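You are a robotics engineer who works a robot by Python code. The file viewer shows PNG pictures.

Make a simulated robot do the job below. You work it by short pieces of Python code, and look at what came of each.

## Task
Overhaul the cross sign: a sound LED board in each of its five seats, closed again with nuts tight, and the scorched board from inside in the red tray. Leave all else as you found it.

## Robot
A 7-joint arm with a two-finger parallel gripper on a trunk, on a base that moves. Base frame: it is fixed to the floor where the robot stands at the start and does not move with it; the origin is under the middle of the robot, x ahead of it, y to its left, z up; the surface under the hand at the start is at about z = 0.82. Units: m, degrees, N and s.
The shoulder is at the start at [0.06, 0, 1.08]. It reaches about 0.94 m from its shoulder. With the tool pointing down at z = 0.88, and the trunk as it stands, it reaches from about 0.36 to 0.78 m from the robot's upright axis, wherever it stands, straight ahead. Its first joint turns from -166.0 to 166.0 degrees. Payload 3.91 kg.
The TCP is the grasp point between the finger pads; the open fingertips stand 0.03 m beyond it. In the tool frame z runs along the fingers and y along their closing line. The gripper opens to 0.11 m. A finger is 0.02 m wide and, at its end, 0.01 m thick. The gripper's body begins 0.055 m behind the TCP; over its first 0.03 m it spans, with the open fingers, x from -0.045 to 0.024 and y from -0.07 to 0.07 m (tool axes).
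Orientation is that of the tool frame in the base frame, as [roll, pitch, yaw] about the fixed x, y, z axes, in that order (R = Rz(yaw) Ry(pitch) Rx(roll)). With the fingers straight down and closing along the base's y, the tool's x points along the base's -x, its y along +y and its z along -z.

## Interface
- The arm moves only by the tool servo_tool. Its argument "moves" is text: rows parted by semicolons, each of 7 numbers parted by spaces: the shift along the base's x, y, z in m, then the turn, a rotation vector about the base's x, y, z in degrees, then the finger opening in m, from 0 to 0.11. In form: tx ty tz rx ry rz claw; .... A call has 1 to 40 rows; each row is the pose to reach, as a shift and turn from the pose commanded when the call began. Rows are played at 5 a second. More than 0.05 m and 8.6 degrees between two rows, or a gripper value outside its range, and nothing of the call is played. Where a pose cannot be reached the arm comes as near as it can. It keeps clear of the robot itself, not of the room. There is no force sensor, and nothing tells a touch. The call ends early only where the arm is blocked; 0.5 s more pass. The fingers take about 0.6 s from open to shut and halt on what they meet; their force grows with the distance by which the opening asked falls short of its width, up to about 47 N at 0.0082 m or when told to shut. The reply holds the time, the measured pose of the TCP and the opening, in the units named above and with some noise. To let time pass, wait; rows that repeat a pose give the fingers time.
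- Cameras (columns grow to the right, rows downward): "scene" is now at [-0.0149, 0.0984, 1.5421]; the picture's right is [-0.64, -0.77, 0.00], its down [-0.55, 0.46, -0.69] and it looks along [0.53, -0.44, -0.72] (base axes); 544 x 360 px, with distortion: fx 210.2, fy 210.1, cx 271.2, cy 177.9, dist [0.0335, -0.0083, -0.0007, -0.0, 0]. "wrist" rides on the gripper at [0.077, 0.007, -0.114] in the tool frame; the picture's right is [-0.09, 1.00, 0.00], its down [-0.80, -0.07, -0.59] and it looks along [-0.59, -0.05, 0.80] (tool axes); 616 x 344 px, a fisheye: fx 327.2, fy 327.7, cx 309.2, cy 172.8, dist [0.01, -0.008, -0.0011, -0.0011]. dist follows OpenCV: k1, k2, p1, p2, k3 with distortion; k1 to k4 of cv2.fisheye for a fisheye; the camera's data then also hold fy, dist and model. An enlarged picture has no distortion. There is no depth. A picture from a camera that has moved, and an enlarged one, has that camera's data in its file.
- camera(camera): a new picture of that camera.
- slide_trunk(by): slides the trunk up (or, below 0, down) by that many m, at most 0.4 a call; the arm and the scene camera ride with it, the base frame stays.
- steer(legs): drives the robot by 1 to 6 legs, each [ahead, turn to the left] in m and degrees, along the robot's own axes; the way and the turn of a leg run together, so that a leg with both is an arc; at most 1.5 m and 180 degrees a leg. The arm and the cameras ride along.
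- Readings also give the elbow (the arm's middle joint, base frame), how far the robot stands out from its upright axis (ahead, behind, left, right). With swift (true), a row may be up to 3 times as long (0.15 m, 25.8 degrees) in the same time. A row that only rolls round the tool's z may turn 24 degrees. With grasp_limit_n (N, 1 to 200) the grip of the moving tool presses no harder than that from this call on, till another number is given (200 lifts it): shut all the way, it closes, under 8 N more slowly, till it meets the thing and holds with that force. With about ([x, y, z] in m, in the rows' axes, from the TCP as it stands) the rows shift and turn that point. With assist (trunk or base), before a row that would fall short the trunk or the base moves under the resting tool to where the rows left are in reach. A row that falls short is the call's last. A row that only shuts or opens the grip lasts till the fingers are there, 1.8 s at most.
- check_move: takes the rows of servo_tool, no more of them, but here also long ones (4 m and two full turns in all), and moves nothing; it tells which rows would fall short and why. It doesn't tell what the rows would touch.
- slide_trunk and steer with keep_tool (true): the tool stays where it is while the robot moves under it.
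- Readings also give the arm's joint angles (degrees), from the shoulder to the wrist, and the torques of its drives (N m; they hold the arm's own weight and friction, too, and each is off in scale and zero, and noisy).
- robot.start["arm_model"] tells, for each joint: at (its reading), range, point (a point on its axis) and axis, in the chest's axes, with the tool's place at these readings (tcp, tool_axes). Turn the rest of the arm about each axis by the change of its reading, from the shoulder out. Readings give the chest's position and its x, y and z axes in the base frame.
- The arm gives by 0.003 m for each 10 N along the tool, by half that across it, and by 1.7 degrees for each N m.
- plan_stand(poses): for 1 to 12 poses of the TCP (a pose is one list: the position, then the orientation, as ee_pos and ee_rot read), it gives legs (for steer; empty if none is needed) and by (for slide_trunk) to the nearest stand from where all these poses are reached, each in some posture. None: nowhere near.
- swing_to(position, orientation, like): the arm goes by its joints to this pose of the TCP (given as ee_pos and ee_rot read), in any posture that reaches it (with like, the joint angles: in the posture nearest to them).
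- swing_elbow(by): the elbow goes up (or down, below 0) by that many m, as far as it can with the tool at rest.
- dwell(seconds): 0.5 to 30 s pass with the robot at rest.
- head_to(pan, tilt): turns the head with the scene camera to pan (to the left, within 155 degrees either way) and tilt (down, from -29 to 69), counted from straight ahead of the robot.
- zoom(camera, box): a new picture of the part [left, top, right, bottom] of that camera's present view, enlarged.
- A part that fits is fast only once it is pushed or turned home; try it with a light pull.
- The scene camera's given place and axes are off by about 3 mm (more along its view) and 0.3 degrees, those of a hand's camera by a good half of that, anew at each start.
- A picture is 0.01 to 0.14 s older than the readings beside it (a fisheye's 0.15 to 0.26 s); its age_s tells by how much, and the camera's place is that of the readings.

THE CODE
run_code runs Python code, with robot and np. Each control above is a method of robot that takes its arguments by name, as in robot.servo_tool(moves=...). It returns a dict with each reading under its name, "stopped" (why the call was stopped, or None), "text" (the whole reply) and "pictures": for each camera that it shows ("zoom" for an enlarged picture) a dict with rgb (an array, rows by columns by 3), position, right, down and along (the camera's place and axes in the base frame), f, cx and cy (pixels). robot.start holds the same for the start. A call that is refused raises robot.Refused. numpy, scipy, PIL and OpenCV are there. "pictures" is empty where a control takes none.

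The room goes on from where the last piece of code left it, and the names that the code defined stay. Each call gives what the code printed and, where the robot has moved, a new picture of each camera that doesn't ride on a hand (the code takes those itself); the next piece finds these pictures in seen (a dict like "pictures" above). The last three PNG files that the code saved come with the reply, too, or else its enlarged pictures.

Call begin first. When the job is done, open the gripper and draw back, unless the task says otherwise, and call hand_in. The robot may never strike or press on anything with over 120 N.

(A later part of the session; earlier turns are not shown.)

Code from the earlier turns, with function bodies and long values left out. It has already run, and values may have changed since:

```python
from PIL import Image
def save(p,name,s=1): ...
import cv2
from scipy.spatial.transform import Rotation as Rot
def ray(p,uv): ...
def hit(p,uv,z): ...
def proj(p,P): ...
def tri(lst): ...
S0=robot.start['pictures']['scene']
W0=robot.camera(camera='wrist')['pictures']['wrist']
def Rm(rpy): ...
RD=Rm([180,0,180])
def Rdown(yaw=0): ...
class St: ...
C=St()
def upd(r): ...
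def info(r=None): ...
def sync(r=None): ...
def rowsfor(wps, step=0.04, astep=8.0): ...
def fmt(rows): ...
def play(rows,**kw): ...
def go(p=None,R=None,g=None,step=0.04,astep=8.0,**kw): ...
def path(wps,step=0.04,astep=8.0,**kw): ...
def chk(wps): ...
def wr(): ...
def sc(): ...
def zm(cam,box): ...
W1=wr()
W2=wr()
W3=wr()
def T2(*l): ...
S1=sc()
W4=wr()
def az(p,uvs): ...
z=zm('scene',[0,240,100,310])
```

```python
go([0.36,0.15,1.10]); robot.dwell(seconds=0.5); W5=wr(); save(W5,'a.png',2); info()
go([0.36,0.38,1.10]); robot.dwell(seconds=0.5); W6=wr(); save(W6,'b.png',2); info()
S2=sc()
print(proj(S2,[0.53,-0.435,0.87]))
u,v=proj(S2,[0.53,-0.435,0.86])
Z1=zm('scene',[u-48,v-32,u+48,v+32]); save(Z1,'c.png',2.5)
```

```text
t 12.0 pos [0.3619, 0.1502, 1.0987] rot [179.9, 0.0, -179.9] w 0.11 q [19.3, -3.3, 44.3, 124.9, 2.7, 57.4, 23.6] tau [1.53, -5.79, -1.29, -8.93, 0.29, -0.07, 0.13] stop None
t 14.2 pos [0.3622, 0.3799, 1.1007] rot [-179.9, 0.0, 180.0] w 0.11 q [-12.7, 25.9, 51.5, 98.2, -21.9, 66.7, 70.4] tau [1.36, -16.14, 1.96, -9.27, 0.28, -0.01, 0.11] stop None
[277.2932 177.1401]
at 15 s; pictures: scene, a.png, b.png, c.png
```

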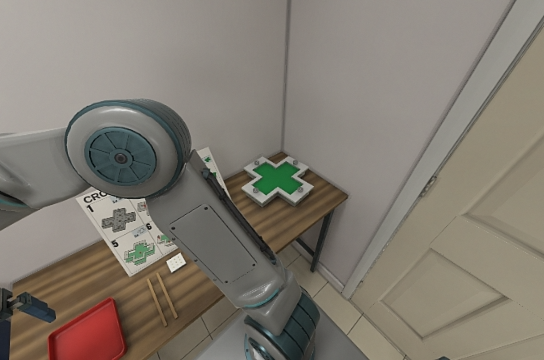

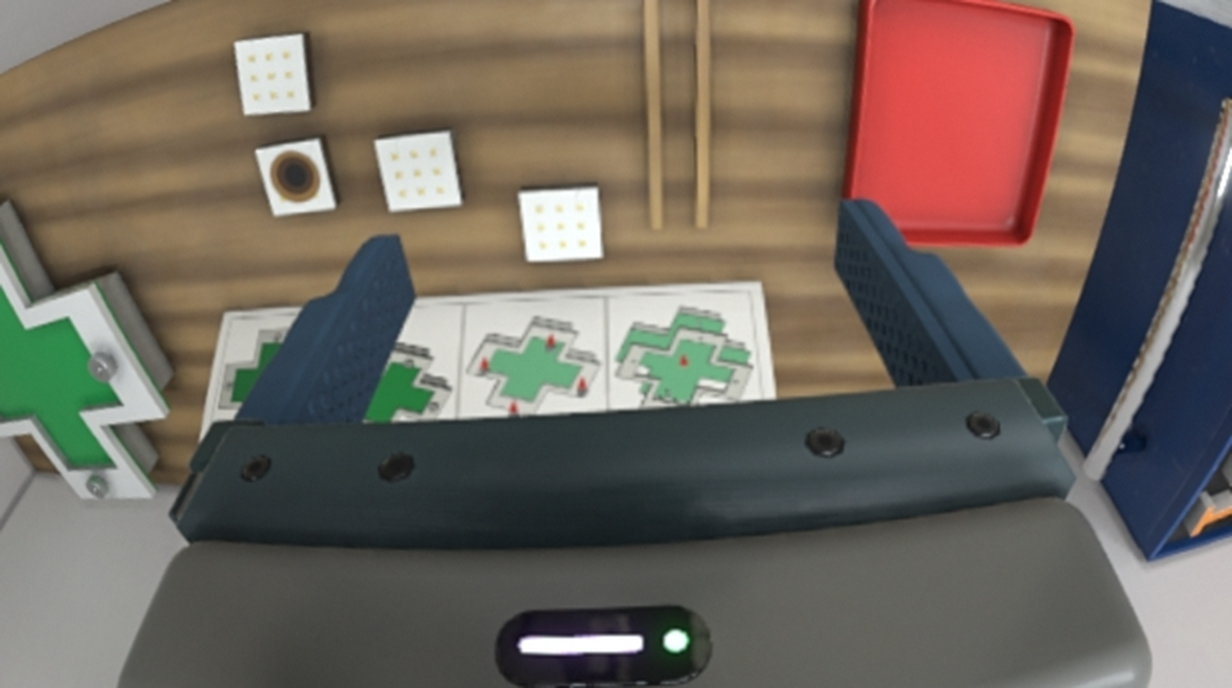

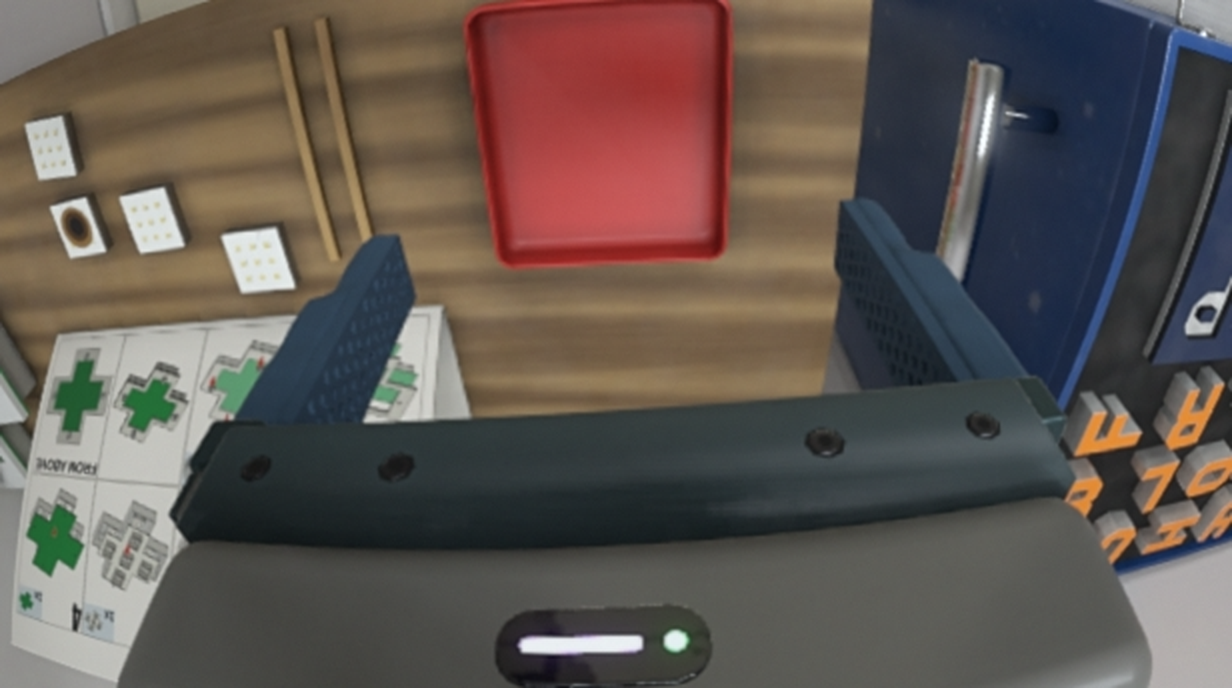

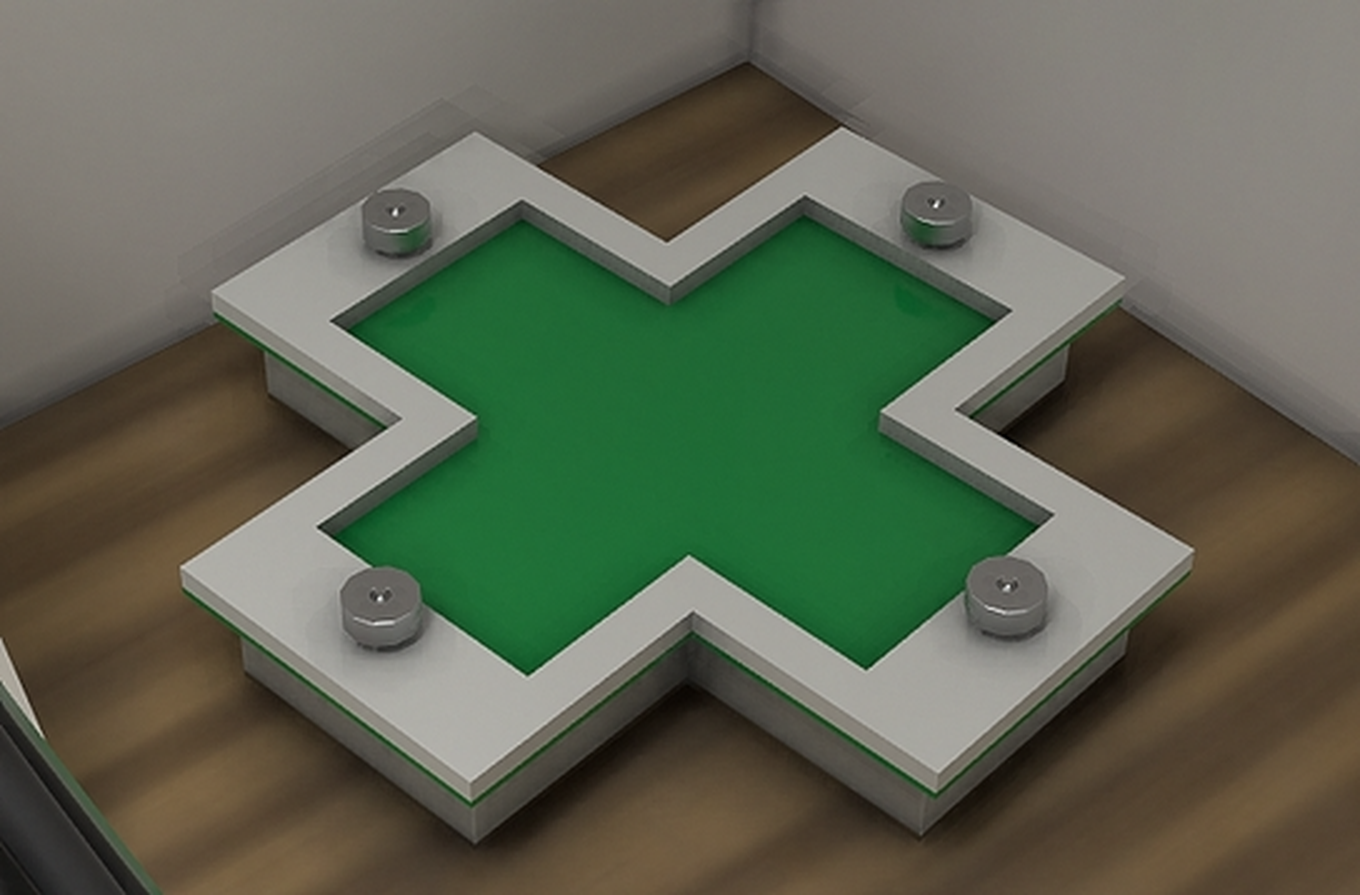

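```python
from scipy.optimize import least_squares
def un(uv,s): return (np.array(uv,float)+0.5)/s-0.5
def place(c,yaw,P):
    P=np.atleast_2d(np.array(P,float)); return Rot.from_euler('z',yaw,degrees=True).apply(P)+np.array([c[0],c[1],0])
def pts(x):
    cx,cy,yaw,L,w,Li,wi,zt,tf,Lh,wh,Ln,zn=x
    o=[((L,w,zt),(212,291)),((L,-w,zt),(475,132)),((w,-w,zt),(667,243)),((w,-L,zt),(841,127)),((-w,-L,zt),(1125,277)),((-w,-w,zt),(956,410)),((-L,-w,zt),(1194,550)),((-L,w,zt),(938,772)),((-w,w,zt),(693,611)),((-w,L,zt),(471,781)),((w,L,zt),(180,567)),((w,w,zt),(402,418)),
       ((Li,wi,zt),(330,321)),((Li,-wi,zt),(522,200)),((wi,-wi,zt),(670,287)),((wi,-Li,zt),(805,195)),((-wi,-Li,zt),(1012,310)),((-wi,-wi,zt),(880,413)),((-Li,-wi,zt),(1054,514)),((-Li,wi,zt),(866,671)),((-wi,wi,zt),(689,555)),((-wi,Li,zt),(528,677)),((wi,Li,zt),(316,527)),((wi,wi,zt),(476,417)),
       ((wi,-wi,zt-tf),(670,305)),((-w,L,zt-tf),(472,800)),((-L,w,zt-tf),(936,791)),
       ((-wh,Lh,.82),(475,845)),((-Lh,wh,.82),(920,838)),((wh,Lh,.82),(246,675)),((-Lh,-wh,.82),(1125,657)),((-wh,wh,.82),(692,682)),((Lh,wh,.82),(268,397)),((-wh,-Lh,.82),(1063,380)),
       ((Ln,0,zn),(396,210)),((0,-Ln,zn),(936,203)),((-Ln,0,zn),(1007,584)),((0,Ln,zn),(380,595))]
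    return place((cx,cy),yaw,[a for a,b in o]),un([b for a,b in o],2.5)
def res(x):
    P,uv=pts(x); return (proj(Z1,P)-uv).ravel()
f=least_squares(res,[0.53,-0.435,4,0.168,0.067,0.12,0.045,0.87,0.01,0.15,0.05,0.14,0.885],x_scale=[.01]*2+[1]+[.01]*10)
print(f.x,np.std(f.fun))
for n,uv in dict(t1=(469,10),t2=(728,0),t3=(725,262),t4=(500,266)).items(): print(n,hit(W6,un(uv,2),0.84))
print(T2((W5,(1028,243)),(W6,(724,259))), T2((W5,(863,3)),(W6,(470,12))))
print('cab',T2((W5,(1153,562)),(W6,(1100,580))), T2((W5,(1213,520)),(W6,(1075,500))))
print('stick',T2((W5,(656,228)),(W6,(334,260))))
print('board',T2((W5,(525,261)),(W6,(240,293))),T2((W5,(603,259)),(W6,(296,290))),T2((W5,(244,115)),(W6,(38,181))))
print('edge',hit(W6,un([(0,85),(100,40),(210,0),(872,0),(825,390)],2),0.82))
```

```text
[ 0.534  -0.4358  4.5732  0.1681  0.0676  0.1248  0.0493  0.8708  0.0083  0.1562  0.0553  0.141   0.8846] 0.4035835447677676
t1 [0.3202 0.2993 0.84  ]
t2 [0.3288 0.4425 0.84  ]
t3 [0.4968 0.4369 0.84  ]
t4 [0.4864 0.2893 0.84  ]
(array([0.4922, 0.4357, 0.8439]), array([0.0001, 0.0001])) (array([0.3274, 0.2972, 0.8308]), array([0.005, 0.005]))
cab (array([1.7923, 1.6298, 0.4502]), array([0.002, 0.002])) (array([0.7563, 0.7665, 0.9166]), array([0.0314, 0.0314]))
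stick (array([0.4747, 0.1658, 0.8282]), array([0.001, 0.001]))
board (array([0.4888, 0.0774, 0.8329]), array([0.0008, 0.0008])) (array([0.4917, 0.1294, 0.8341]), array([0.0008, 0.0008])) (array([ 0.3557, -0.0918,  0.8355]), array([0.0009, 0.0009]))
edge [[ 0.2646 -0.1191  0.82  ]
 [ 0.2706  0.0163  0.82  ]
 [ 0.2744  0.1229  0.82  ]
 [ 0.3307  0.5343  0.82  ]
 [ 0.6327  0.5234  0.82  ]]
at 15 s; pictures: none, as the robot has not moved
```

```python
SIGN0=f.x.copy()
go([0.42,0.33,1.12],g=0.02)
robot.head_to(pan=35,tilt=45); S=sc(); u,v=proj(S,[0.42,0.33,1.17]); print(u,v)
A=S['rgb']
save(zm('scene',[u-70,v-50,u+70,v+50]),'a.png',2)
robot.head_to(pan=90,tilt=50); B=sc()['rgb']
robot.head_to(pan=150,tilt=55); Cc=sc()['rgb']
robot.head_to(pan=-130,tilt=55); D=sc()['rgb']
Image.fromarray(np.vstack([np.hstack([A,B]),np.hstack([Cc,D])])).save('b.png')
save(wr(),'c.png',1.5)
robot.head_to(pan=0,tilt=50);
```

```text
322.5035931881558 163.88967220561645
at 28 s; pictures: scene, a.png, b.png, c.png
```

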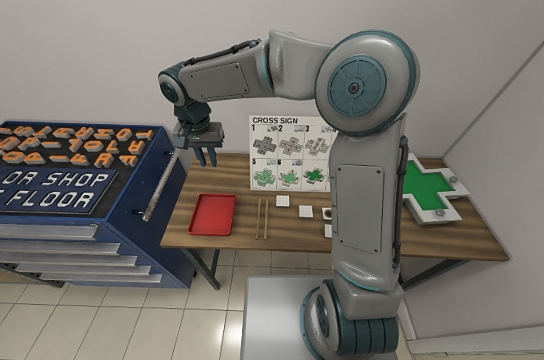

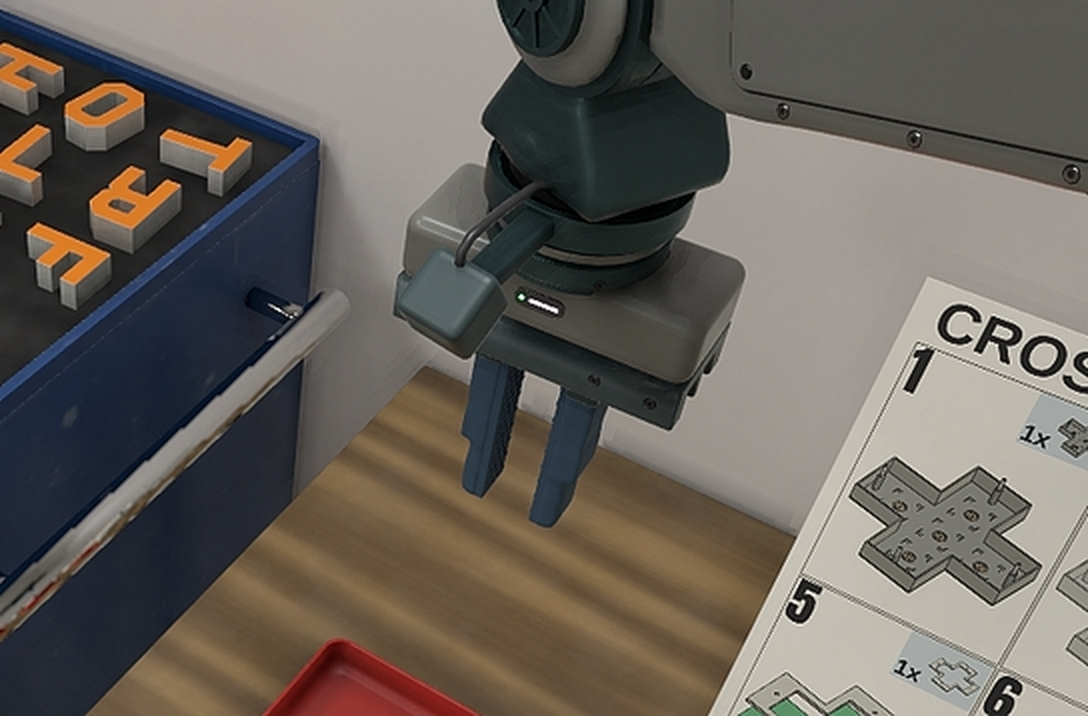

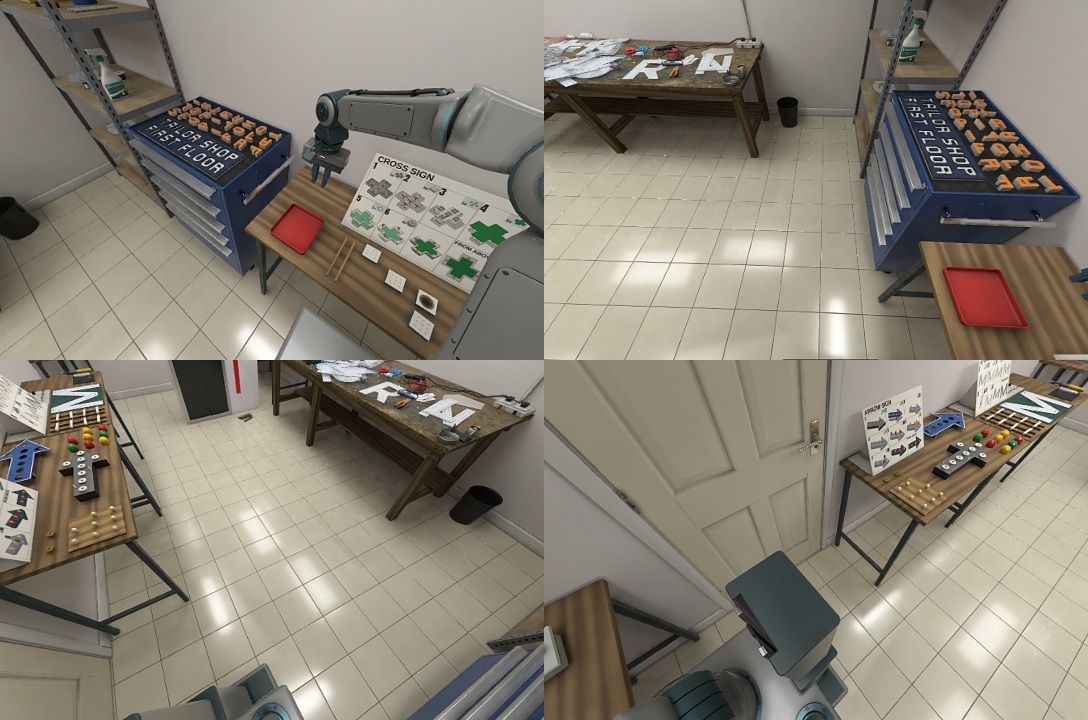

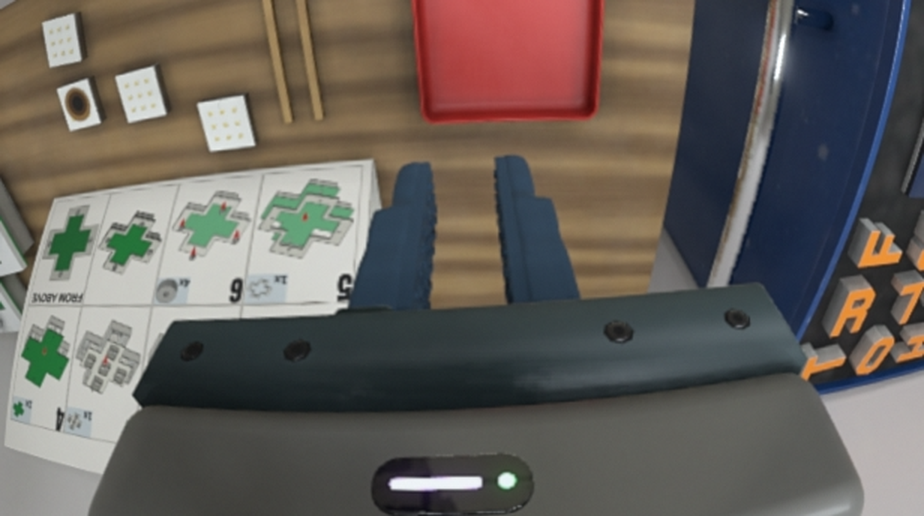

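```python
HE=np.zeros(6)  # hand-eye correction: rotvec(rad), shift (tool frame)
def corr(p,he=None):
    he=HE if he is None else he
    q=dict(p); raw=p['raw']; Rt=p['Rt']
    D=(Rt*Rot.from_rotvec(he[:3])*Rt.inv())
    q['position']=raw['position']+Rt.apply(he[3:6])
    for k in('right','down','along'): q[k]=D.apply(raw[k])
    return q
def tagw(p):
    p['raw']={k:np.array(p[k]) for k in('position','right','down','along')}; p['Rt']=Rm(C.last['ee_rot']); p['tp']=np.array(C.last['ee_pos'])
    return corr(p)
def rest(s=0.5): return upd(robot.dwell(seconds=s))
def wshot(): return tagw(wr())
def wzoom(P,half=0.04,W=None,asp=1.0):
    W=W or wshot()
    u,v=proj(W,P); d=np.linalg.norm(np.array(P)-W['position']); h=max(half/d*327,20)
    b=[max(0,u-h*asp),max(0,v-h),min(616,u+h*asp),min(344,v+h)]
    return tagw(zm('wrist',b))
def leds(p):
    im=p['rgb'].astype(float); 
    y=(im[...,0]+im[...,1])/2-im[...,2]
    white=(im.min(2)>0.72*np.percentile(im.min(2),97)).astype(np.uint8)
    n,lab,st,ce=cv2.connectedComponentsWithStats(white)
    if n<2: return None
    H,Wd=white.shape
    sc_=[(np.hypot(ce[i][0]-Wd/2,ce[i][1]-H/2) if st[i,4]>3000 else 1e9) for i in range(1,n)]
    i=1+int(np.argmin(sc_))
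    hull=cv2.convexHull(np.argwhere(lab==i)[:,::-1].astype(np.int32))
    m=np.zeros_like(white); cv2.fillConvexPoly(m,hull,1); m=cv2.erode(m,np.ones((9,9)))
    ym=y*m; b=(ym>0.5*np.percentile(ym[m>0],99)).astype(np.uint8)
    n,lab,st,ce=cv2.connectedComponentsWithStats(b)
    idx=1+np.argsort(-st[1:,4])[:9]
    return ce[idx]
B3=np.array([0.338,-0.069,0.834]); B2=np.array([0.425,0.018,0.834])
go([0.38,0.1,1.10],g=0.11); go([0.36,-0.069,0.99]); rest(); info()
z=wzoom(B3,0.045); print(z['rgb'].shape,z['f']); l=leds(z); print(hit(z,l,0.834))
im=z['rgb'].copy()
for u,v in l: cv2.circle(im,(int(round(u)),int(round(v))),2,(255,0,0),-1)
Image.fromarray(im).save('a.png')
```

```text
t 31.5 pos [0.3617, -0.0693, 0.9892] rot [180.0, 0.1, -179.8] w 0.1096 q [43.3, 6.0, 31.5, 138.7, -5.0, 36.3, -8.0] tau [0.69, -9.27, -0.61, -7.07, 0.22, 0.09, 0.17] stop None
(616, 616, 3) 1693.8
[[ 0.3235 -0.0785  0.834 ]
 [ 0.3273 -0.053   0.834 ]
 [ 0.3254 -0.0657  0.834 ]
 [ 0.3363 -0.0804  0.834 ]
 [ 0.3382 -0.0676  0.834 ]
 [ 0.3401 -0.0549  0.834 ]
 [ 0.3491 -0.0823  0.834 ]
 [ 0.351  -0.0696  0.834 ]
 [ 0.3529 -0.0568  0.834 ]]
at 31 s; pictures: scene, a.png
```

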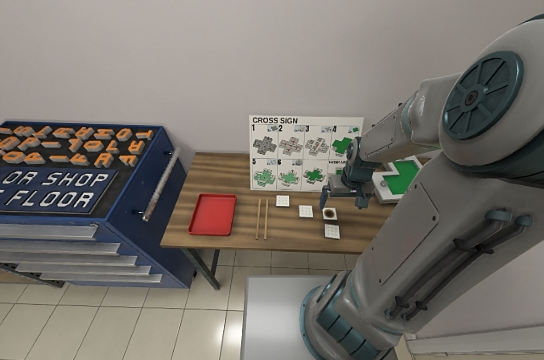

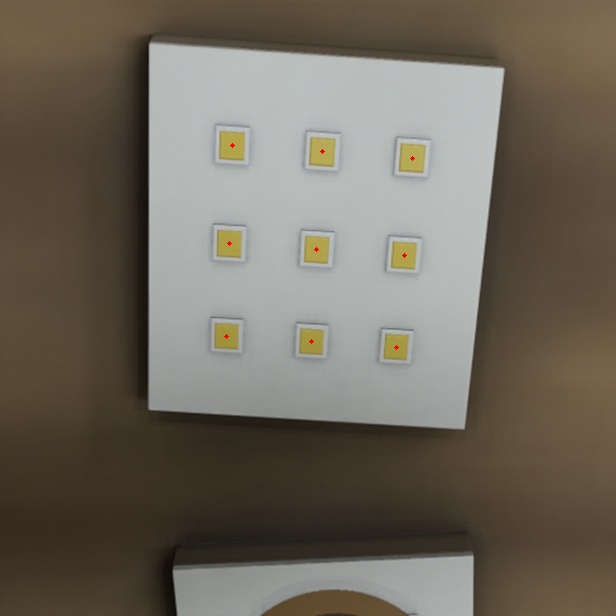

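```python
CAL=[]
def calview(p,R):
    r=go(p,R); rest()
    W=wshot()
    for k,B in enumerate((B3,B2)):
        u,v=proj(W,B)
        if 40<u<576 and 25<v<185:
            z=wzoom(B,0.04,W); l=leds(z)
            if l is None or len(l)<9: continue
            h=hit(z,l,0.834); c=h.mean(0)
            if np.linalg.norm(c-B)<0.01 and np.abs(np.linalg.norm(h-c,axis=1)).max()<0.021:
                CAL.append((k,{a:b for a,b in z.items() if a!='rgb'},l)); print(k,c,C.last['ee_rot'],C.last['joint angles'][-1])
M=(B3+B2)/2
def tilt(yaw,ax,deg): return Rdown(yaw)*Rot.from_euler(ax,deg,degrees=True)
for yaw,z in [(0,0.99),(-45,0.99),(-90,0.99),(-135,0.99),(-135,1.06),(-45,1.06),(0,1.06),(45,0.99),(90,0.99),(90,1.06),(45,1.06)]:
    calview([M[0],M[1],z],Rdown(yaw))
for yaw,ax,deg in [(0,'x',25),(0,'x',-25),(0,'y',20),(-45,'y',25),(0,'y',-15)]:
    R=tilt(yaw,ax,deg); p=M-R.apply([0,0,0.16]); print(p)
    calview(p,R)
for yaw in (0,-60,60):
    calview([B3[0]+0.005,B3[1],0.92],Rdown(yaw))
go([0.38,-0.05,1.0],RD); info()
```

```text
1 [0.4191 0.0159 0.834 ] [180.0, 0.1, -179.8] 3.2
0 [ 0.3381 -0.0661  0.834 ] [179.9, 0.0, 135.0] 46.4
1 [0.42   0.0177 0.834 ] [179.9, 0.0, 135.0] 46.4
0 [ 0.3394 -0.0669  0.834 ] [180.0, 0.0, 89.8] 91.0
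0 [ 0.3403 -0.0668  0.834 ] [-179.8, -0.1, 45.0] 134.2
0 [ 0.3389 -0.0659  0.834 ] [-179.9, -0.1, 45.1] 129.9
0 [ 0.3384 -0.0664  0.834 ] [-180.0, 0.1, 134.9] 40.3
1 [0.4204 0.0174 0.834 ] [-180.0, 0.1, 134.9] 40.3
1 [0.4189 0.0161 0.834 ] [180.0, 0.1, 179.9] -4.7
1 [0.4202 0.0172 0.834 ] [179.8, -0.1, -135.2] -46.0
1 [0.4204 0.0157 0.834 ] [179.7, -0.1, -90.1] -88.5
1 [0.4204 0.0161 0.834 ] [179.6, -0.1, -90.3] -94.7
1 [0.419  0.0154 0.834 ] [179.9, -0.1, -134.9] -50.2
[0.3815 0.0421 0.979 ]
1 [0.4195 0.0179 0.834 ] [-155.0, 0.1, -180.0] 56.0
[ 0.3815 -0.0931  0.979 ]
1 [0.42   0.0151 0.834 ] [155.0, -0.2, -179.8] -36.5
[ 0.4362 -0.0255  0.9844]
1 [0.42   0.0172 0.834 ] [179.9, -20.2, -179.9] 9.4
[ 0.4293 -0.0733  0.979 ]
0 [ 0.3387 -0.0664  0.834 ] [-179.9, -24.9, 134.9] 29.0
1 [0.4205 0.0174 0.834 ] [-179.9, -24.9, 134.9] 29.0
[ 0.3401 -0.0255  0.9885]
off by [ 0.0158 -0.0057 -0.0022] 7.381534390040567
1 [0.42   0.0171 0.834 ] [178.0, 9.8, 174.5] -7.5
off by [ 0.0143 -0.0053 -0.0011] 7.2490181137644605
0 [ 0.3375 -0.0675  0.834 ] [179.8, -4.7, 174.5] 6.0
off by [ 0.0141 -0.0059 -0.0001] 7.686298786417403
0 [ 0.3376 -0.0655  0.834 ] [179.8, -4.8, 114.3] 49.4
off by [ 0.0148 -0.0065 -0.0016] 7.637172690563344
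0 [ 0.3381 -0.0694  0.834 ] [179.6, -4.8, -125.9] -35.2
off by [ 0.0151 -0.0048  0.    ] 7.745195396000846
t 74.0 pos [0.3951, -0.0548, 1.0] rot [-180.0, -4.9, 174.0] w 0.1096 q [35.3, 11.2, 28.3, 130.0, -7.5, 45.2, 4.3] tau [0.96, -10.98, -0.38, -7.5, 0.24, 0.18, 0.1] stop None
at 74 s; pictures: scene, 139_zoom.png, 143_zoom.png, 147_zoom.png
```

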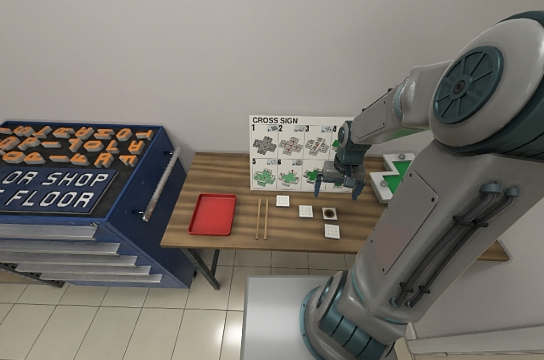

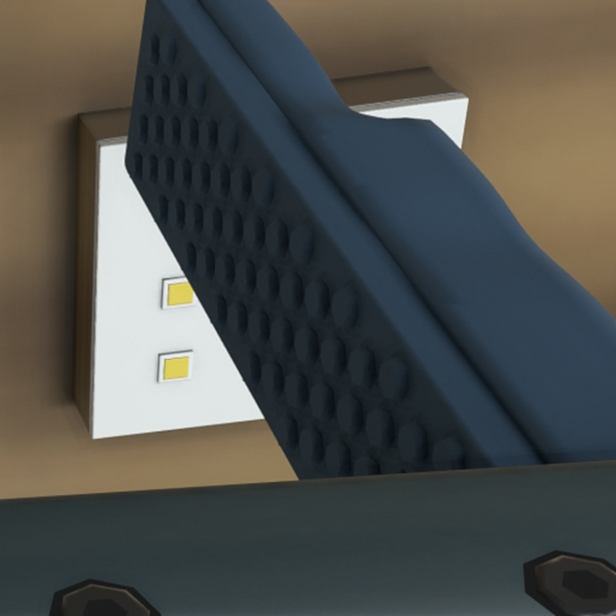

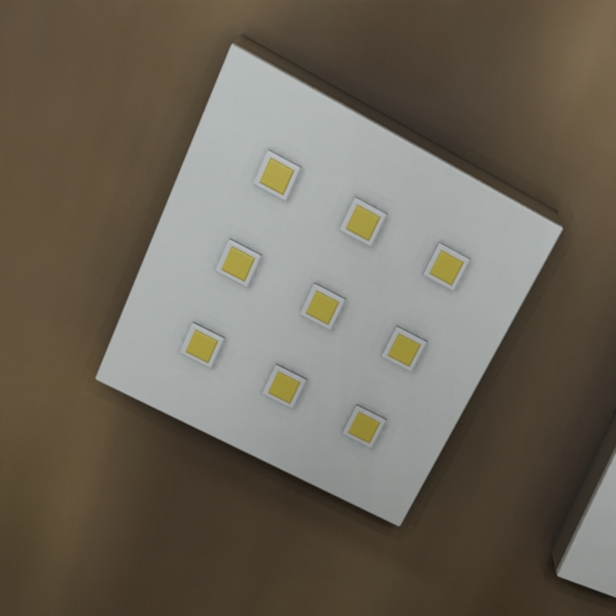

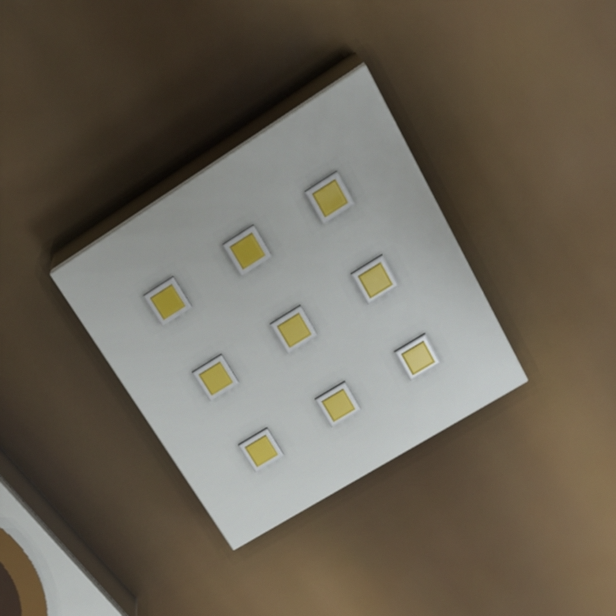

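```python
sync()
class Halt(Exception): pass
KEYS=('time:','ee_pos','ee_rot','gripper_width','joint angles','joint torques','elbow','joints allow','trunk travel','robot x','stands out','chest','head pan')
def extra(r): return [l for l in r['text'].split('\n') if l.strip() and not l.startswith(KEYS)]
def play(rows,tol=0.006,atol=3,**kw):
    r=None
    while rows:
        n=0
        while n<min(40,len(rows)) and (n==0 or (rows[n][1]*C.R.inv()).magnitude()<np.radians(170)): n+=1
        ch,rows=rows[:n],rows[n:]
        r=upd(robot.servo_tool(moves=fmt(ch),**kw))
        C.p,C.R,C.g=ch[-1]
        err=np.array(r['ee_pos'])-C.p; ea=np.degrees((Rm(r['ee_rot'])*C.R.inv()).magnitude())
        ex=extra(r)
        if ex: print('MSG',ex)
        if r['stopped'] or any(('short' in e or 'reach' in e) for e in ex):
            sync(r); info(r); raise Halt(str(r['stopped']))
        if np.linalg.norm(err)>tol or ea>atol:
            info(r); raise Halt('off by %s %.1f'%(err,ea))
    return r
go([0.38,-0.05,1.0],RD); rest(); info()
G=np.array([(i,j,0) for i in(-1,0,1) for j in(-1,0,1)],float)
def calres(x,per=False):
    out=[]
    for k,p,l in CAL:
        q=corr(p,x[:6]); b=x[6+3*k:9+3*k]
        P=place(b[:2],b[2],G*x[13])+[0,0,x[12]]
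        uv=proj(q,P); d=l[:,None]-uv[None]; j=np.argmin((d**2).sum(2),1)
        e=(l-uv[j])/p['f']*np.linalg.norm(P[4]-q['position'])*1000
        out.append(e.mean(0) if per else e.ravel())
    return np.array(out) if per else np.r_[np.concatenate(out),x[:3]/0.003*0.3,x[3:6]/0.002*0.3]
fc=least_squares(calres,[0]*6+[0.339,-0.067,-8.5,0.420,0.0165,0,0.834,0.013],x_scale=[.001]*6+[.001,.001,1]*2+[.001,.001])
print(fc.x,np.degrees(fc.x[:3]),np.std(fc.fun)); print(calres(fc.x,True).round(2).T)
```

```text
t 75.2 pos [0.3801, -0.0497, 0.9984] rot [-179.9, -0.1, -179.7] w 0.1096 q [37.2, 6.6, 29.6, 135.5, -5.4, 38.9, -3.9] tau [0.59, -8.82, -0.51, -7.89, 0.25, 0.11, 0.16] stop None
[ 0.0003  0.0021  0.0003 -0.0012  0.0001 -0.0007  0.3386 -0.0675 -8.4405  0.4209  0.017  -2.18    0.8323  0.013 ] [0.0172 0.1224 0.0188] 0.5372459787024939
[[-0.89  0.    0.24  0.52  0.59 -1.07  0.14  0.23 -0.75  0.64  0.2   0.24  0.05  0.38 -0.75  0.44  0.31  0.33  0.39 -0.15 -0.46 -0.66]
 [-0.26 -0.16 -0.01  0.88 -0.09  0.    0.04  0.28 -0.86  1.09  0.18  0.22 -1.29  0.17  0.73 -0.18 -0.36 -0.19  0.85  0.26 -0.88 -0.4 ]]
at 75 s; pictures: scene
```

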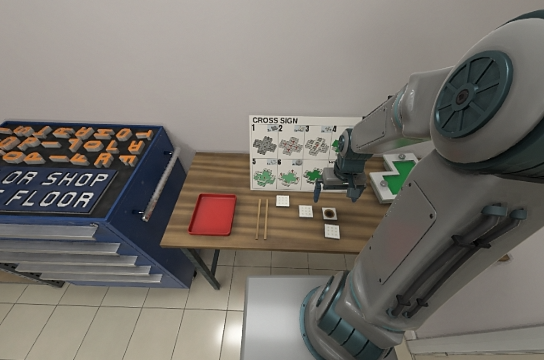

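```python
HE=fc.x[:6].copy()
from scipy.ndimage import map_coordinates, gaussian_filter
def cross(L,w,z): return np.array([(L,w,z),(L,-w,z),(w,-w,z),(w,-L,z),(-w,-L,z),(-w,-w,z),(-L,-w,z),(-L,w,z),(-w,w,z),(-w,L,z),(w,L,z),(w,w,z)],float)
def loop(P): return [(P[i],P[(i+1)%len(P)]) for i in range(len(P))]
def circ(c,r,n=24): return np.array([[c[0]+r*np.cos(a),c[1]+r*np.sin(a),c[2]] for a in np.arange(n)*2*np.pi/n])
def samples(segs,ns):
    A=np.array([s[0] for s in segs]);B=np.array([s[1] for s in segs])
    P=np.concatenate([a+(b-a)*((np.arange(n)+0.5)/n*0.9+0.05)[:,None] for a,b,n in zip(A,B,ns)])
    D=np.concatenate([np.tile((b-a)/np.linalg.norm(b-a),(n,1)) for a,b,n in zip(A,B,ns)])
    return P,D
def edgefit(pics,segf,x0,scale,ranges=(0.003,0.002,0.001,0.001),ds=0.004,thr=3,chan=None,prior=None,verbose=True):
    x=np.array(x0,float); scale=np.array(scale,float); free=scale>0
    ns=[max(1,int(np.linalg.norm(b-a)/ds)) for a,b in segf(x)]
    ims=[gaussian_filter((chan(p['rgb'].astype(float)) if chan else p['rgb'].astype(float)),(1,1,0)) for p in pics]
    for rg in ranges:
        P,D=samples(segf(x),ns); obs=[]
        for p,im in zip(pics,ims):
            uv=proj(p,P); t=proj(p,P+D*0.001)-uv; t/=np.linalg.norm(t,axis=1,keepdims=True); n=np.c_[-t[:,1],t[:,0]]
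            mpp=np.linalg.norm(P-p['position'],axis=1)/p['f']
            k=np.linspace(-1,1,41); s=(np.maximum(rg/mpp,1.5))[:,None]*k
            X=uv[:,None,:]+n[:,None,:]*s[...,None]
            H,W=im.shape[:2]
            ok=(X[...,0].min(1)>1)&(X[...,0].max(1)<W-2)&(X[...,1].min(1)>1)&(X[...,1].max(1)<H-2)&((P-p['position'])@p['along']>0.02)
            g=0
            for c in range(im.shape[2]):
                a=map_coordinates(im[...,c],[X[...,1]+n[:,None,1]*.5,X[...,0]+n[:,None,0]*.5],order=1); b=map_coordinates(im[...,c],[X[...,1]-n[:,None,1]*.5,X[...,0]-n[:,None,0]*.5],order=1)
                g=g+(a-b)**2
            g=np.sqrt(g/im.shape[2]); j=np.argmax(g*(1-0.3*k**2),1); ii=np.arange(len(j))
            ok&=(g[ii,j]>thr)&(j>0)&(j<40)
            obs.append((ok,X[ii,j],n,mpp))
        def rs(y):
            xx=x.copy(); xx[free]=y; P,_=samples(segf(xx),ns)
            r=np.concatenate([(((proj(p,P)-o[1])*o[2]).sum(1)*o[3]*1000)[o[0]] for p,o in zip(pics,obs)])
            return np.r_[r,(y-np.array(x0)[free])/scale[free]*0.05]
        F=least_squares(rs,x[free],x_scale=scale[free],loss='cauchy',f_scale=max(0.25,rg*200)); x[free]=F.x
    if verbose: print('fit',x,'n',len(F.fun),'med mm %.2f'%np.median(np.abs(F.fun)))
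    return x
def draw(p,segs,name=None,s=1.5,col=(255,0,0),pts=()):
    im=cv2.resize(p['rgb'],None,fx=s,fy=s,interpolation=cv2.INTER_CUBIC)
    for a,b in segs:
        Q=a+(b-a)*np.linspace(0,1,8)[:,None]
        if ((Q-p['position'])@p['along']).min()<0.02: continue
        uv=(proj(p,Q)+0.5)*s-0.5
        cv2.polylines(im,[np.round(uv*16).astype(np.int32)],False,col,1,cv2.LINE_AA,4)
    for P in pts:
        u,v=(proj(p,P)+0.5)*s-0.5; cv2.drawMarker(im,(int(round(u)),int(round(v))),(255,0,255),cv2.MARKER_CROSS,12,1)
    if name: Image.fromarray(im).save(name)
    return im
def fsegs(x):
    cx,cy,yaw,zt,L,w,Li,wi=x
    return loop(place((cx,cy),yaw,cross(L,w,zt)))+loop(place((cx,cy),yaw,cross(Li,wi,zt)))
go([0.42,-0.30,1.08]); go([0.47,-0.44,1.10]); rest(); info()
PA=[tagw(zm('wrist',[120,0,500,200]))]
go([0.42,-0.40,1.02],Rdown(-20)); rest(); PA.append(tagw(zm('wrist',[120,0,500,200])))
X=edgefit(PA,fsegs,[0.531,-0.436,4.5,0.871,0.168,0.0675,0.125,0.049],[.003,.003,1,.003,.001,.001,.001,.001],ranges=(0.005,0.003,0.002,0.001,0.001))
draw(PA[0],fsegs(X),'a.png',2); draw(PA[1],fsegs(X),'b.png',2);
```

```text
t 78.7 pos [0.4687, -0.4406, 1.098] rot [179.6, -0.1, -179.7] w 0.1096 q [57.5, 37.2, 17.7, 69.9, -10.7, 74.9, -40.7] tau [1.25, -25.23, 0.18, -9.76, 0.25, -0.01, 0.17] stop None
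fit [ 0.529  -0.433   4.1864  0.869   0.1692  0.0681  0.1253  0.0493] n 897 med mm 0.19
at 80 s; pictures: scene, a.png, b.png
```

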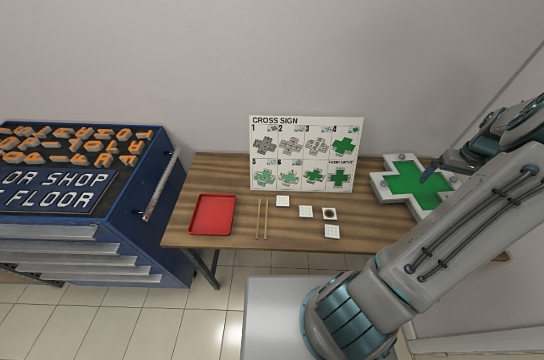

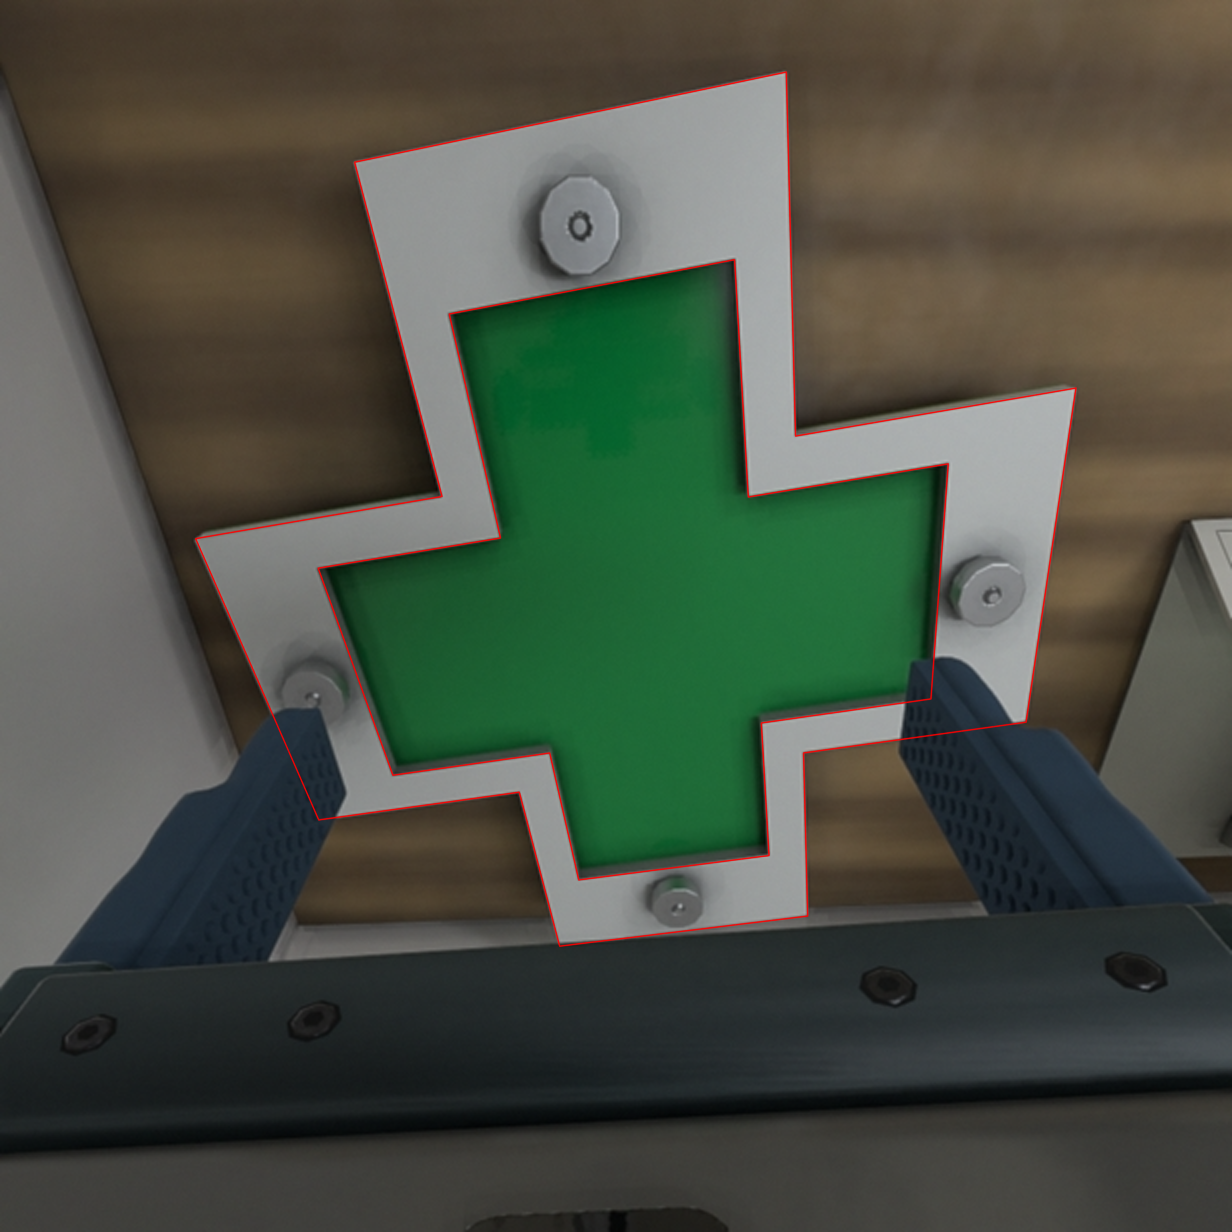

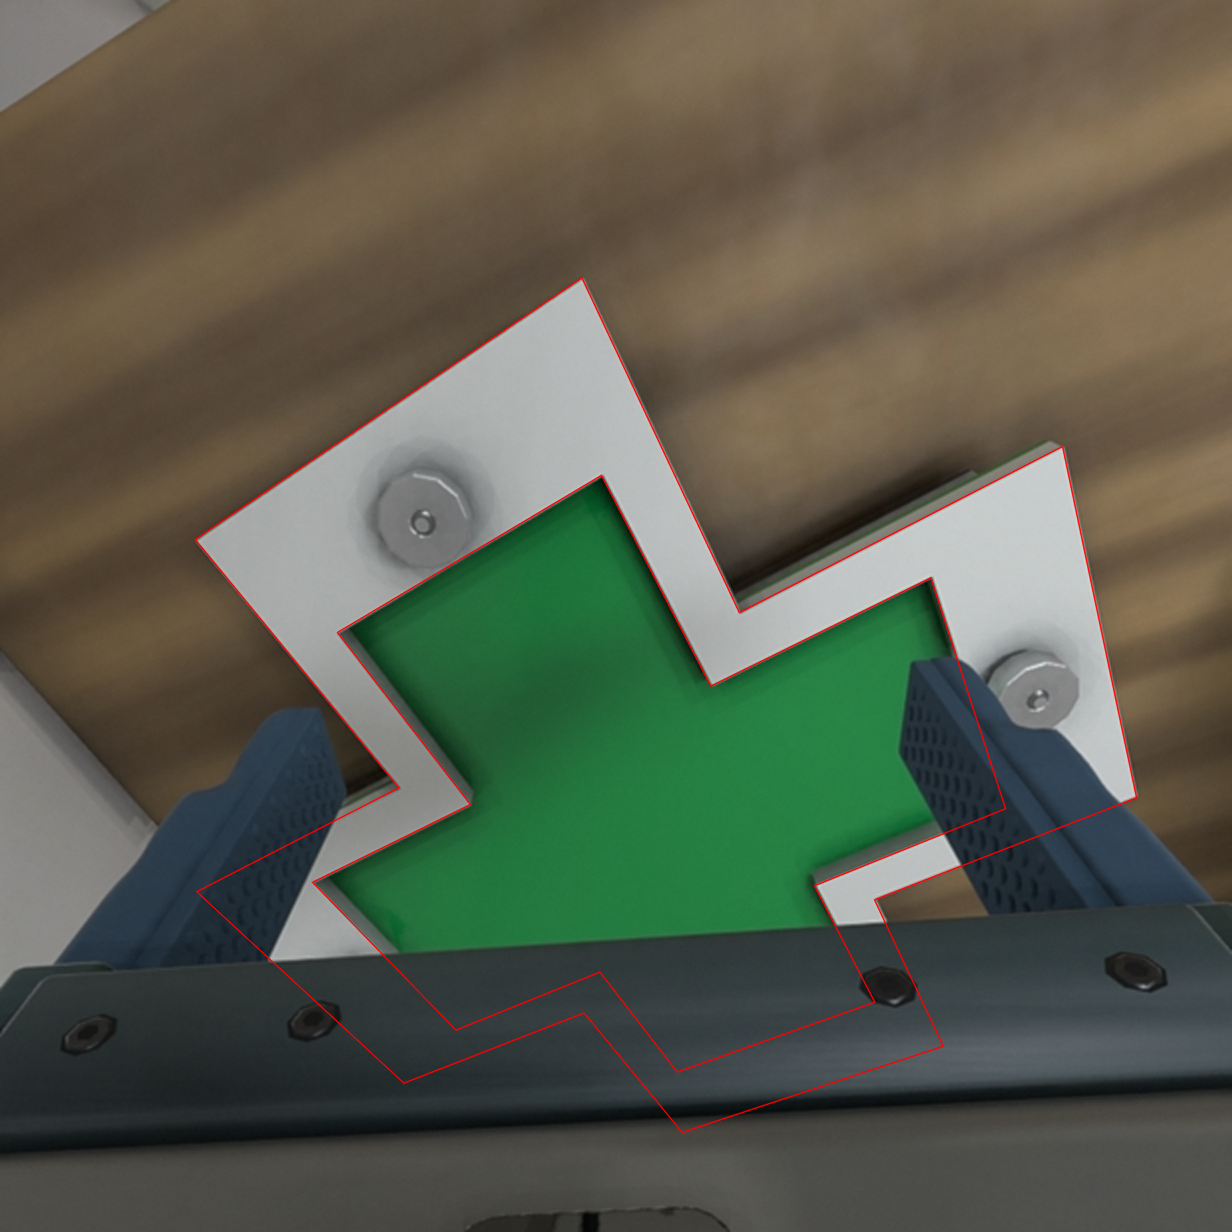

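```python
SIGN_HOME=X.copy(); SG=X.copy()
def gop(p=None,R=None,g=None,tol=0.0004,n=3,**kw):
    p=C.p.copy() if p is None else np.array(p,float); R=C.R if R is None else R
    go(p,R,g,**kw); r=rest()
    for i in range(n):
        e=p-np.array(r['ee_pos']); eR=R*Rm(r['ee_rot']).inv()
        if np.linalg.norm(e)<tol and eR.magnitude()<np.radians(0.25): break
        # shift the commanded pose by the error, but keep the books in measured terms
        C.p=C.p-e; C.R=eR.inv()*C.R
        go(p,R,g); r=rest()
    return r
def loc(P,S=None): 
    S=SG if S is None else S
    return place(S[:2],S[2],P).squeeze()
gp=loc([-0.03,0.1472,0.93])
go([gp[0],gp[1]-0.02,1.0],Rdown(SG[2]),g=0.066)
gop(gp); info()
z=tagw(zm('wrist',[120,0,500,200]))
X=edgefit([z],fsegs,SG,[.003,.003,1,0,0,0,0,0])
draw(z,fsegs(X),'a.png',1.3,pts=[np.r_[C.last['ee_pos'][:2],0.869]]);
```

```text
t 85.8 pos [0.4888, -0.2894, 0.9294] rot [-179.5, 0.3, -175.9] w 0.066 q [47.1, 36.5, 17.6, 102.1, -15.4, 43.2, -25.7] tau [0.79, -22.31, 0.54, -7.61, 0.19, 0.08, 0.11] stop None
fit [ 0.5303 -0.4333  4.6483  0.869   0.1692  0.0681  0.1253  0.0493] n 173 med mm 0.24
at 86 s; pictures: scene, a.png
```

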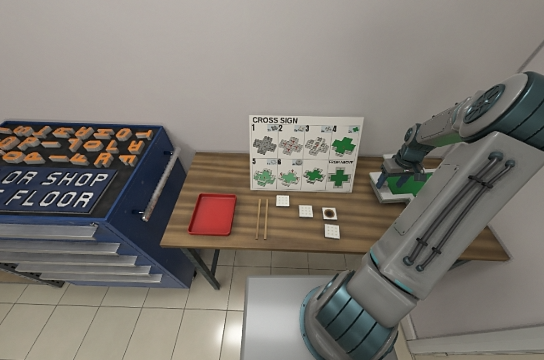

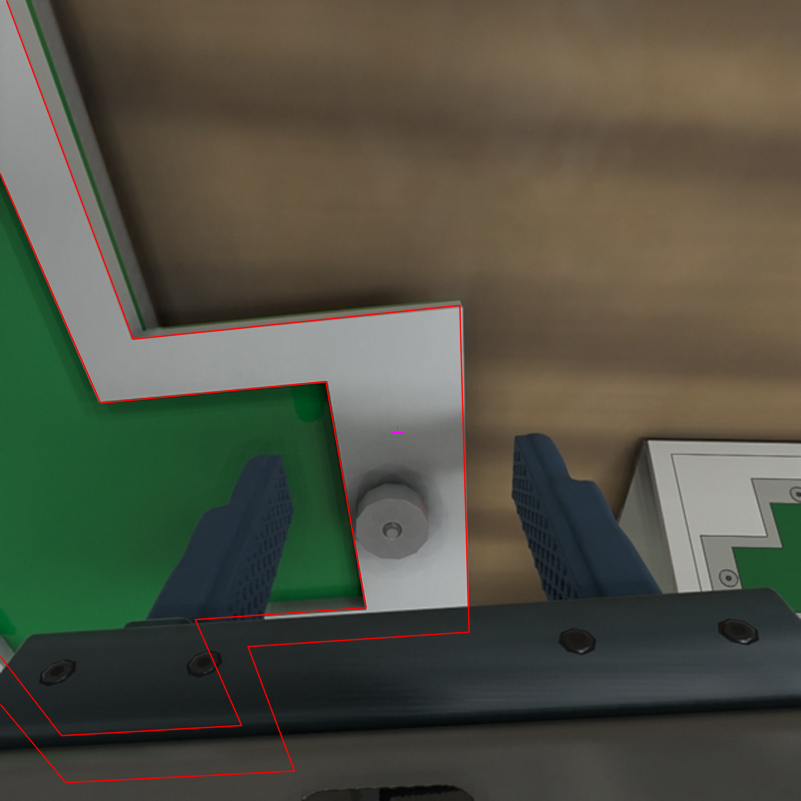

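```python
gp=loc([-0.03,0.1472,0.8932])
go(gp,step=0.015); rest(); info()
go(g=0.0,grasp_limit_n=35); rest(); info()
z0=tagw(zm('wrist',[120,0,500,200]))
go(gp+[-0.008,0.002,0],step=0.003); rest(); info()
z=tagw(zm('wrist',[120,0,500,200]))
x0=SG.copy(); x0[:2]+=[-0.007,0.002]
X=edgefit([z],fsegs,x0,[.003,.003,1,0,0,0,0,0])
Image.fromarray(np.hstack([z0['rgb'],draw(z,fsegs(X),s=1)])).save('a.png')
```

```text
t 87.3 pos [0.4885, -0.2884, 0.8947] rot [-179.3, 0.3, -176.0] w 0.066 q [45.7, 40.1, 15.9, 102.7, -16.7, 39.0, -24.4] tau [0.82, -21.18, -0.04, -6.47, 0.23, -0.17, 0.11] stop None
t 89.4 pos [0.4886, -0.2885, 0.8949] rot [-179.5, 0.1, -175.6] w 0.0428 q [45.8, 40.1, 16.0, 102.5, -16.7, 39.2, -24.7] tau [1.06, -20.6, 0.34, -6.37, 0.25, -0.07, 0.15] stop None
t 90.5 pos [0.4871, -0.2882, 0.895] rot [-179.1, 1.1, -175.1] w 0.0428 q [46.3, 39.4, 16.2, 104.0, -16.8, 37.5, -25.3] tau [3.62, -17.43, -1.5, 3.57, 0.36, 3.73, 0.49] stop None
Traceback (most recent call last):
  File "code16", line 6, in <module>
    go(gp+[-0.008,0.002,0],step=0.003); rest(); info()
    ~~^^^^^^^^^^^^^^^^^^^^^^^^^^^^^^^^
  File "code4", line 44, in go
    return play(rowsfor([(p,R,g)],step,astep),**kw)
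  File "code13", line 20, in play
    info(r); raise Halt('off by %s %.1f'%(err,ea))
             ^^^^^^^^^^^^^^^^^^^^^^^^^^^^^^^^^^^^^
Halt: off by [ 0.0068 -0.0019  0.0018] 1.6
at 90 s; pictures: scene, 176_zoom.png
```

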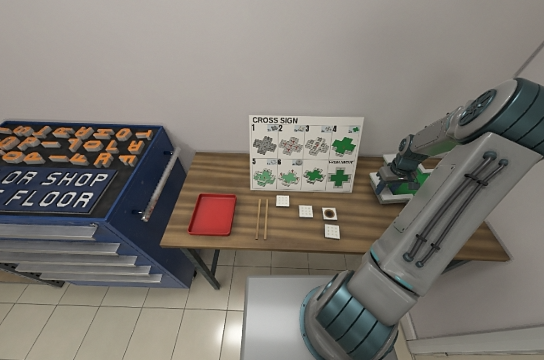

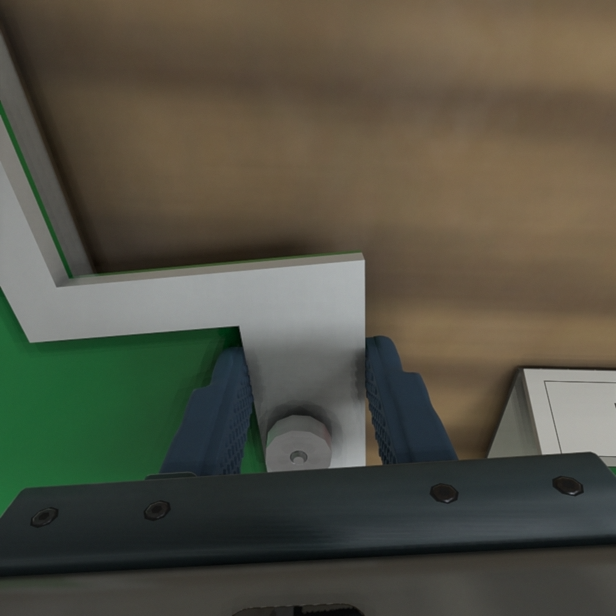

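```python
AM=robot.start['arm_model']
def fk(q,r=None):
    r=r or C.last
    Rr=Rot.identity(); t=np.zeros(3); pts_=[];axs=[]
    for i in range(7):
        a=Rr.apply(np.array(AM['axis'][i])/np.linalg.norm(AM['axis'][i])); p=Rr.apply(AM['point'][i])+t
        pts_.append(p);axs.append(a)
        D=Rot.from_rotvec(a*np.radians(q[i]-AM['at'][i])); Rr=D*Rr; t=D.apply(t-p)+p
    tcp=Rr.apply(AM['tcp'])+t; Rt=Rr*Rot.from_matrix(np.array(AM['tool_axes']).T)
    Rc=Rot.from_matrix(np.array(r['chest axes']).T); c=np.array(r['chest position'])
    return Rc.apply(tcp)+c,Rc*Rt,Rc.apply(pts_)+c,Rc.apply(axs)
def jac(r,off=0.03):
    tcp,Rt,P,A=fk(r['joint angles'],r); e=tcp+Rt.apply([0,0,off])
    return np.r_[np.cross(A,e-P).T,A.T]
def force(r,tau0,off=0.03):
    J=jac(r,off); d=np.array(r['joint torques'])-tau0; w=1/np.array([1,1.5,1,1.2,.2,.2,.1])
    A=np.r_[J.T*w[:,None],np.c_[np.zeros((3,3)),np.eye(3)/0.5]]
    return np.linalg.lstsq(A,np.r_[d*w,0,0,0],rcond=None)[0]  # force the hand exerts
rest(); info()
print(force(C.last,np.array([1.06, -20.6, 0.34, -6.37, 0.25, -0.07, 0.15])))
z=tagw(zm('wrist',[120,0,500,200]))
for p in (z0,z): X=edgefit([p],fsegs,SG,[.003,.003,1,0,0,0,0,0])
go(gp,step=0.004); rest(); info()
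z=tagw(zm('wrist',[120,0,500,200])); X=edgefit([z],fsegs,SG,[.003,.003,1,0,0,0,0,0])
draw(z,fsegs(X),'a.png',1);
```

```text
t 91.0 pos [0.4866, -0.2881, 0.895] rot [-179.2, 1.1, -175.1] w 0.0428 q [46.4, 39.4, 16.2, 104.0, -16.8, 37.5, -25.4] tau [3.37, -16.76, -1.5, 3.51, 0.37, 3.9, 0.52] stop None
[-16.2898   7.1517  -2.4055  -0.3182  -0.0701  -0.3349]
fit [ 0.529  -0.4333  4.0463  0.869   0.1692  0.0681  0.1253  0.0493] n 89 med mm 0.10
fit [ 0.5291 -0.4333  4.515   0.869   0.1692  0.0681  0.1253  0.0493] n 90 med mm 0.10
t 92.2 pos [0.487, -0.2883, 0.895] rot [-179.6, 0.3, -175.2] w 0.0428 q [45.9, 40.0, 16.0, 102.9, -16.8, 38.9, -25.2] tau [0.29, -19.82, 1.03, -7.51, 0.53, -0.63, 0.46] stop None
fit [ 0.5281 -0.434   4.4904  0.869   0.1692  0.0681  0.1253  0.0493] n 89 med mm 0.05
at 92 s; pictures: scene, a.png
```

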